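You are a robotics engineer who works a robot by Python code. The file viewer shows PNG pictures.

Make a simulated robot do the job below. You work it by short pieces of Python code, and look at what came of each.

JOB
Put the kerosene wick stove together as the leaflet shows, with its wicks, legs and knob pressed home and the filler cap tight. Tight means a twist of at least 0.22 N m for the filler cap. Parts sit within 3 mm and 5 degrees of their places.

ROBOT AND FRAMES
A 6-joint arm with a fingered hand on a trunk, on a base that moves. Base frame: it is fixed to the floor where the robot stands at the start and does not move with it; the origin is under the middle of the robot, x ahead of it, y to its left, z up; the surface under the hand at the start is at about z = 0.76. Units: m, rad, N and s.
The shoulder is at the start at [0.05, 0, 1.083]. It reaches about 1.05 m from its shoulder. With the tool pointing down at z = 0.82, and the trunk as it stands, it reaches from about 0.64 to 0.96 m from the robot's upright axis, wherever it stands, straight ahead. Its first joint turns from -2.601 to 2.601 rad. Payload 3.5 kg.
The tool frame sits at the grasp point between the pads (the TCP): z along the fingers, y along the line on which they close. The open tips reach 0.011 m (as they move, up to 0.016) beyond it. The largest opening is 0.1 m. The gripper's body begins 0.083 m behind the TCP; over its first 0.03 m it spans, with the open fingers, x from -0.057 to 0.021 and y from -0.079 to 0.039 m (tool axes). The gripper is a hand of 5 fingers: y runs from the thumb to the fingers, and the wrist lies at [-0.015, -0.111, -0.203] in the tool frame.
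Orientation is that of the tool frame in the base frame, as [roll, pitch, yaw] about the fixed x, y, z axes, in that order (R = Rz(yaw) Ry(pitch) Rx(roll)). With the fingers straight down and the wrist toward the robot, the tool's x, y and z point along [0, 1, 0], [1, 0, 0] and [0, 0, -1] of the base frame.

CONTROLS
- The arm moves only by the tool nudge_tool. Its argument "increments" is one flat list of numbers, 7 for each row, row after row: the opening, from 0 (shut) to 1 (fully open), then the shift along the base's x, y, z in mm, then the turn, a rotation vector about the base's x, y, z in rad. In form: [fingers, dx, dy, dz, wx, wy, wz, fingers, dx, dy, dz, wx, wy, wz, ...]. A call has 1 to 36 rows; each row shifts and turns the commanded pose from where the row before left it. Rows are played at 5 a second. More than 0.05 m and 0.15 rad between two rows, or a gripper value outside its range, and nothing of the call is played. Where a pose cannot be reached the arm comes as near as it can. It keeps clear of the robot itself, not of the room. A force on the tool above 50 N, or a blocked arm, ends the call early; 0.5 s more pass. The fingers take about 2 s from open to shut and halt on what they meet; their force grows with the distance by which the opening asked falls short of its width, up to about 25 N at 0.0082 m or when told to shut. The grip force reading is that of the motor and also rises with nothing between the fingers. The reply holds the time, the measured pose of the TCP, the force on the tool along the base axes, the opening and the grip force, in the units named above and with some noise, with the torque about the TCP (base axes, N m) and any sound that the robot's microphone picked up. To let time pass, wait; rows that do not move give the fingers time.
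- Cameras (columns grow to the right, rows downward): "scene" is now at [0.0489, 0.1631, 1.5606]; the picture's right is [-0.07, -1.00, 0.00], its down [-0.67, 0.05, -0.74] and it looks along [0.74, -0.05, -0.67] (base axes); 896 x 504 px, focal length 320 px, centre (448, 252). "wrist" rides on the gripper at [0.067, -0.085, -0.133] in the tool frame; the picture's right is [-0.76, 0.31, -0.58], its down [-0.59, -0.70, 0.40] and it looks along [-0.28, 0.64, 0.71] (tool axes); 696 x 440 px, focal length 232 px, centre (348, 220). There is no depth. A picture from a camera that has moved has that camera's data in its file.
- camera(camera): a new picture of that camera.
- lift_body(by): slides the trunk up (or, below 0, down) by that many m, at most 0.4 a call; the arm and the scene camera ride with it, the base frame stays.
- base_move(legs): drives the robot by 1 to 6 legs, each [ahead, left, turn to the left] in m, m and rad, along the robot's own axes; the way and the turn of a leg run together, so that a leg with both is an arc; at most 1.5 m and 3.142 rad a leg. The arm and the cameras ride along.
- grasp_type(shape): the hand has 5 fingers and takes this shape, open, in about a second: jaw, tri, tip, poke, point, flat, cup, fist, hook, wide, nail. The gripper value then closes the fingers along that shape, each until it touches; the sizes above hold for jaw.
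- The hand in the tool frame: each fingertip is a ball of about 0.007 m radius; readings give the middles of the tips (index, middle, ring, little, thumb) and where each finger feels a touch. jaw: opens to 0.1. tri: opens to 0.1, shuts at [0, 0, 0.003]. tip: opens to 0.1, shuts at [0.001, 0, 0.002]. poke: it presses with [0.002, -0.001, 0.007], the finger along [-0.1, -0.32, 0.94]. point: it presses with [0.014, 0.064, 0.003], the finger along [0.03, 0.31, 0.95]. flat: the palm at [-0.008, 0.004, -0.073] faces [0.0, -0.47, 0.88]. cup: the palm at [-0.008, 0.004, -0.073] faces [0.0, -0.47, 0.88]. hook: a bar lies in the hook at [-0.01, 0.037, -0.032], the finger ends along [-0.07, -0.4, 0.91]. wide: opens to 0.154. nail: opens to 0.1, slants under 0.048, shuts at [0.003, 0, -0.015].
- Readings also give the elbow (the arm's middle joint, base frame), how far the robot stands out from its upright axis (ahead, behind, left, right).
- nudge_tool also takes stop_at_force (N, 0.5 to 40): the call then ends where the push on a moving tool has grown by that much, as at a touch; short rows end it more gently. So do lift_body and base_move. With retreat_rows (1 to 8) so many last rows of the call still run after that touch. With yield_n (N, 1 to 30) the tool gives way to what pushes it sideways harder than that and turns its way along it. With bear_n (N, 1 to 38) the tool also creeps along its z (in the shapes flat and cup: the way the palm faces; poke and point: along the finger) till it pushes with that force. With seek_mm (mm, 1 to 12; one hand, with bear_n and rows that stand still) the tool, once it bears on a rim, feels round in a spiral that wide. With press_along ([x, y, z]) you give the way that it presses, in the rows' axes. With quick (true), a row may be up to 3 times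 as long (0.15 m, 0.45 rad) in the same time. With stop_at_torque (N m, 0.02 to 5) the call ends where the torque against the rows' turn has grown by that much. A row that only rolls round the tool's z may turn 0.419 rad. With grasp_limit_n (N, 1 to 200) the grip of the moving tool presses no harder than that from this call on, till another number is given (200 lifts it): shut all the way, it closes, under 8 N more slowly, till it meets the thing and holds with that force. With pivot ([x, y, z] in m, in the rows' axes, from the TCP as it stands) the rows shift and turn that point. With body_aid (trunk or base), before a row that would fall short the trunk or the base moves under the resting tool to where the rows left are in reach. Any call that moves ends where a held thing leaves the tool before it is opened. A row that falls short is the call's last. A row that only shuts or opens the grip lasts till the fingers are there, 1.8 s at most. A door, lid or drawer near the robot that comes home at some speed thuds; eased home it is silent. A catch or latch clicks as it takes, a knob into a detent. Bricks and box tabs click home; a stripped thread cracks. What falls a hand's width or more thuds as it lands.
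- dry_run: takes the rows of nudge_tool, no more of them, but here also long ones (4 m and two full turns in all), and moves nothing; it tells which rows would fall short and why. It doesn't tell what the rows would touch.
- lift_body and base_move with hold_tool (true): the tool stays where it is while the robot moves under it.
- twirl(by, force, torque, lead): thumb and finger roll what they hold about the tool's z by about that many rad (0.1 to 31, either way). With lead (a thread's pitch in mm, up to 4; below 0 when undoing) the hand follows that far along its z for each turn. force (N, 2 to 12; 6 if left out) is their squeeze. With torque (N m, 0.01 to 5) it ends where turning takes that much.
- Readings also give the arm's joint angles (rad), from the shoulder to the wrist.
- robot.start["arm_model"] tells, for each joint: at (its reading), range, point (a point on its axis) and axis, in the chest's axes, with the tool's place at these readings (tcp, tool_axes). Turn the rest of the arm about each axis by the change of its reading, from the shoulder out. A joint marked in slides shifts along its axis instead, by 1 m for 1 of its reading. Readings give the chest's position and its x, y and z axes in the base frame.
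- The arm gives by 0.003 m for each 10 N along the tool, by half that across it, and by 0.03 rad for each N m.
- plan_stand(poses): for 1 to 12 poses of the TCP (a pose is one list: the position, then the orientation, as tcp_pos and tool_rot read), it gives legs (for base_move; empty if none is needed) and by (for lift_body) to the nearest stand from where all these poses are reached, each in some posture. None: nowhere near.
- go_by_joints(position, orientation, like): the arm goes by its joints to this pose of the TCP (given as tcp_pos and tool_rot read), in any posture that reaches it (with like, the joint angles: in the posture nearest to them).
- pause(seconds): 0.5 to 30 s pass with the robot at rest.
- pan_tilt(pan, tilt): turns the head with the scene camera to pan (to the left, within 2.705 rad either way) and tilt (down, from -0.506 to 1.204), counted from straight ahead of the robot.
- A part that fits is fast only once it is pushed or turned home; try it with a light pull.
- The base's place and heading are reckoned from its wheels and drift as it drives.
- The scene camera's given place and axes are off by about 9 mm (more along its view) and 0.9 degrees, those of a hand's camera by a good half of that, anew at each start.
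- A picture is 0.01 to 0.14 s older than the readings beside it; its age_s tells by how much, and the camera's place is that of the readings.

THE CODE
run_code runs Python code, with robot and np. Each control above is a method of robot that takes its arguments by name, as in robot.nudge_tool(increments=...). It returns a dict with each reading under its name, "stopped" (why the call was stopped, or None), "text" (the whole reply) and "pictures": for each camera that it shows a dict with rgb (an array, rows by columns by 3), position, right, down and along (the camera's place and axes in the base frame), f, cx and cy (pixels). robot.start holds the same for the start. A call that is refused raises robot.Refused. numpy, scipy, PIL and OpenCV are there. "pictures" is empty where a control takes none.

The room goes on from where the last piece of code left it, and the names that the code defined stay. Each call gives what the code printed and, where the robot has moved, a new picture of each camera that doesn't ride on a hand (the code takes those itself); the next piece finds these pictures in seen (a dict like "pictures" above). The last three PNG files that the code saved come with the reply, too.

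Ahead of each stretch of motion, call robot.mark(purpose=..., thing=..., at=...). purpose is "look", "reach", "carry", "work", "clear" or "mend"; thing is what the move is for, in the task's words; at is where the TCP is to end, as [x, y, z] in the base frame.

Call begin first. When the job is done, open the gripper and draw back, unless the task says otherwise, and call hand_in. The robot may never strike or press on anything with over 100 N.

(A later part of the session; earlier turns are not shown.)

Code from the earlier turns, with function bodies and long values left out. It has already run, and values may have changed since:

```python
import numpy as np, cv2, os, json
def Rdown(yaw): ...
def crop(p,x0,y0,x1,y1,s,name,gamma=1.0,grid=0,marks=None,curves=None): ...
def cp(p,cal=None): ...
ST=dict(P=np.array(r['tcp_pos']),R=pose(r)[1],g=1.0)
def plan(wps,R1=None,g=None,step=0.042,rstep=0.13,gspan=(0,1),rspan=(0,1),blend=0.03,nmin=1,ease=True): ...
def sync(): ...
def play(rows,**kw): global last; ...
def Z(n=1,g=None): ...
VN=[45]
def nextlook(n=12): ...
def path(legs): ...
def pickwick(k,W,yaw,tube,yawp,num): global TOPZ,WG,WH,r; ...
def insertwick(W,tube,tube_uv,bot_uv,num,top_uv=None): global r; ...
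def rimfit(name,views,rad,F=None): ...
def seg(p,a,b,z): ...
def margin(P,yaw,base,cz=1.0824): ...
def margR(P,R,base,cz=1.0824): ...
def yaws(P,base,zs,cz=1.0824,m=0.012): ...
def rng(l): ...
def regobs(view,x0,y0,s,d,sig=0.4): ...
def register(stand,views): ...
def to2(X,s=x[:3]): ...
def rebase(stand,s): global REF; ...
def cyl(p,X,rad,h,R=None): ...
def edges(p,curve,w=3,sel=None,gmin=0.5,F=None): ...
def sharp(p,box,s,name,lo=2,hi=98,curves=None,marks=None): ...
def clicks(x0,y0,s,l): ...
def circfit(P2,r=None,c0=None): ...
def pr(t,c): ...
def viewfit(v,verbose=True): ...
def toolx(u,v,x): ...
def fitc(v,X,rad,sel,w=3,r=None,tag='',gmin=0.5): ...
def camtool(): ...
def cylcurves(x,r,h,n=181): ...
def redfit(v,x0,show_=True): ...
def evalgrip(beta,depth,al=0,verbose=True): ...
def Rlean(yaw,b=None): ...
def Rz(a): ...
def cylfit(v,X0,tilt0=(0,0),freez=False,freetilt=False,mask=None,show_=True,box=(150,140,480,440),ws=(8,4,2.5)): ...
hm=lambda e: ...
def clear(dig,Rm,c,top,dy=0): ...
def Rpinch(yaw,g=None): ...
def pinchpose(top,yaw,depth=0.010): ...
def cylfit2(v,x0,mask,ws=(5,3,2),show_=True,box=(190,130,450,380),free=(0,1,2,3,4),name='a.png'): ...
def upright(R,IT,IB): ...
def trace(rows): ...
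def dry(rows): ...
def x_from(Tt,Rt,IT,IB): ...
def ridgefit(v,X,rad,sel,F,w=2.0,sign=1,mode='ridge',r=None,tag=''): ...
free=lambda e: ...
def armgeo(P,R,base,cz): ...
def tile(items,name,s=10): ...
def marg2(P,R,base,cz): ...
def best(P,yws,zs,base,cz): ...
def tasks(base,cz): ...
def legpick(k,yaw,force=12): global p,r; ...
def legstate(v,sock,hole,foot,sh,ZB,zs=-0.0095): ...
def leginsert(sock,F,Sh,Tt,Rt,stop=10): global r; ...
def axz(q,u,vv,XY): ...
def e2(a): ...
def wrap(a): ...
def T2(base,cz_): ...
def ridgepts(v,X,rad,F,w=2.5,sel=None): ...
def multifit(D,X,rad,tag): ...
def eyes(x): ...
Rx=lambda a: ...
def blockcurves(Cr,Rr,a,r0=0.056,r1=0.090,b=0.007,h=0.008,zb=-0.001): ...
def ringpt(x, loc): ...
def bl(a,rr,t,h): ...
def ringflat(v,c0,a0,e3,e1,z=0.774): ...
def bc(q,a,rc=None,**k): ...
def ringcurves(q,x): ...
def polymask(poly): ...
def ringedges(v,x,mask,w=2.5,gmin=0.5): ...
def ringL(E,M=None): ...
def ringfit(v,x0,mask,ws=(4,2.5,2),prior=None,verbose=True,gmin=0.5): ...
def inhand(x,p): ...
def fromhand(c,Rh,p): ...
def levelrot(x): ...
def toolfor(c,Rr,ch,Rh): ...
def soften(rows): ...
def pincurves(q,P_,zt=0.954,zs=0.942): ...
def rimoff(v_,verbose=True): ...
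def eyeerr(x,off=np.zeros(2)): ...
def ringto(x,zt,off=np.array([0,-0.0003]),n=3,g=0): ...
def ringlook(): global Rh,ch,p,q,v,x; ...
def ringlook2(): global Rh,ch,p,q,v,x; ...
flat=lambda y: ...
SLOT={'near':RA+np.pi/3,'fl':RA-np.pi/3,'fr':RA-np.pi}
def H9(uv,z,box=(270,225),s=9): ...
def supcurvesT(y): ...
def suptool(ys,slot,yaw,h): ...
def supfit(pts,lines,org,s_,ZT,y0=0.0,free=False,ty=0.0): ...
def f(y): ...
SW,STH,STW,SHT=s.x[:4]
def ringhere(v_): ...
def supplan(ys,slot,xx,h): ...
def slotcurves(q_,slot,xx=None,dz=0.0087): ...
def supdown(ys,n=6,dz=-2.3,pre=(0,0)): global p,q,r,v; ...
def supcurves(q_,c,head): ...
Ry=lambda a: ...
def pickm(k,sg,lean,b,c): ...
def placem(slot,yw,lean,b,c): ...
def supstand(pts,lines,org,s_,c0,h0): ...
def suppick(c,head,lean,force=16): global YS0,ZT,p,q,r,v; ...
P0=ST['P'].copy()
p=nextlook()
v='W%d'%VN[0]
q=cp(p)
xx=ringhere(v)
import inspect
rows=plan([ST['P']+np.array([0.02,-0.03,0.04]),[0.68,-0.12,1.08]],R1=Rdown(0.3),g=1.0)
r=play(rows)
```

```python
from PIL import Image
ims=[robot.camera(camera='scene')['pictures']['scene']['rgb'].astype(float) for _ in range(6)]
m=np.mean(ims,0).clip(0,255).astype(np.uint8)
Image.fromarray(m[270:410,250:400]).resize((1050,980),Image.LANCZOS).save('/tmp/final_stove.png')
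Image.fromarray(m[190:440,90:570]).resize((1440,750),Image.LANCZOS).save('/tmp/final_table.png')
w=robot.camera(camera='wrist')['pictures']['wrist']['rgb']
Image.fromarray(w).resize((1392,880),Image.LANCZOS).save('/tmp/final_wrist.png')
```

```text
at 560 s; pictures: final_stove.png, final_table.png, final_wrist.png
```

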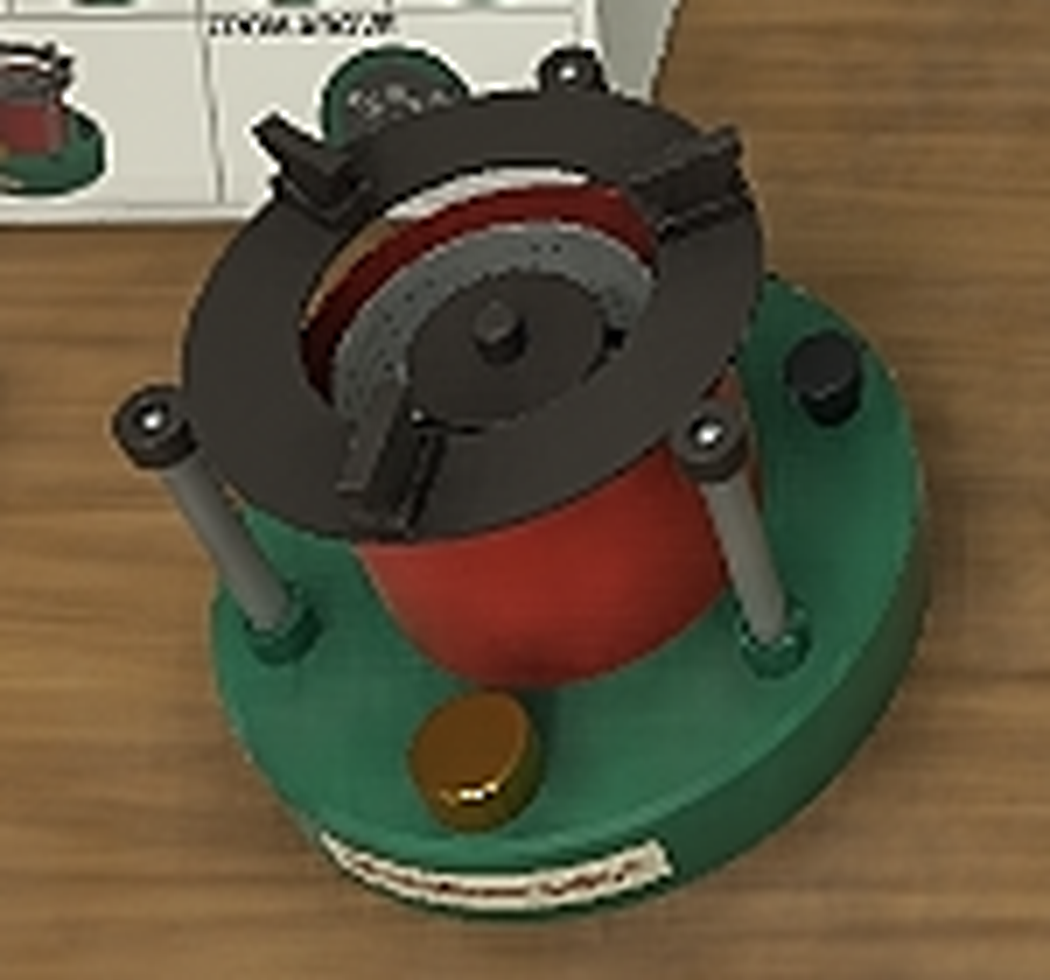

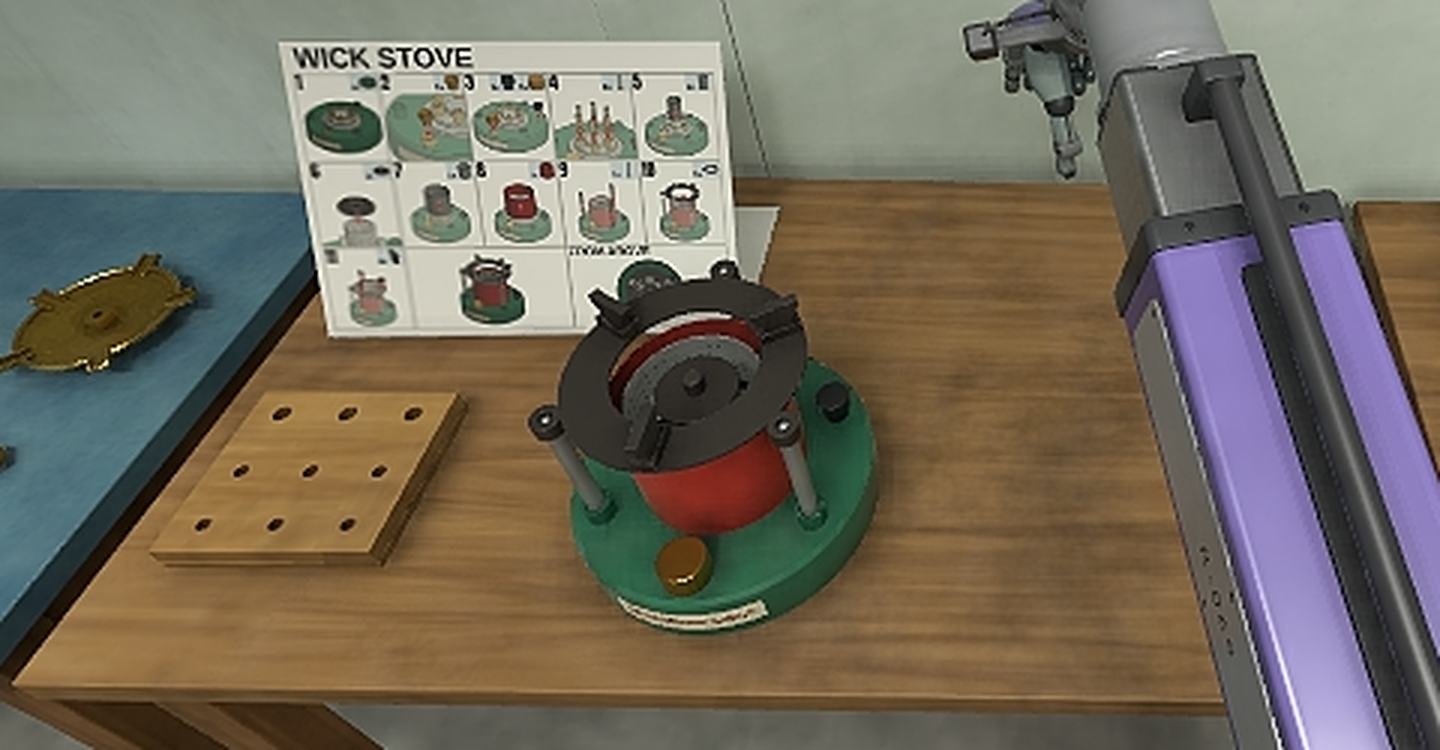

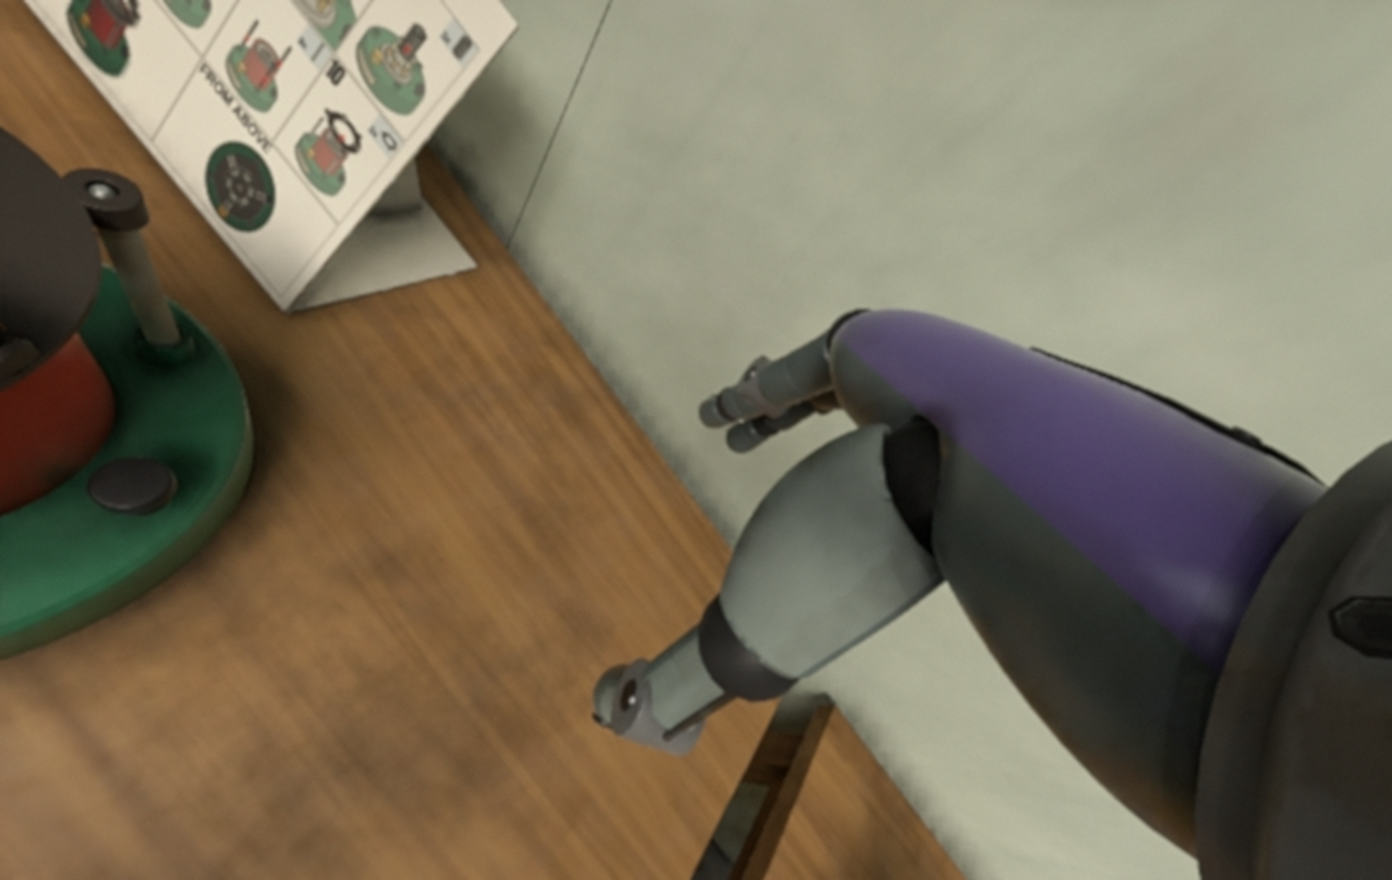

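Request:
hand_in()

```text
Handed in.
```

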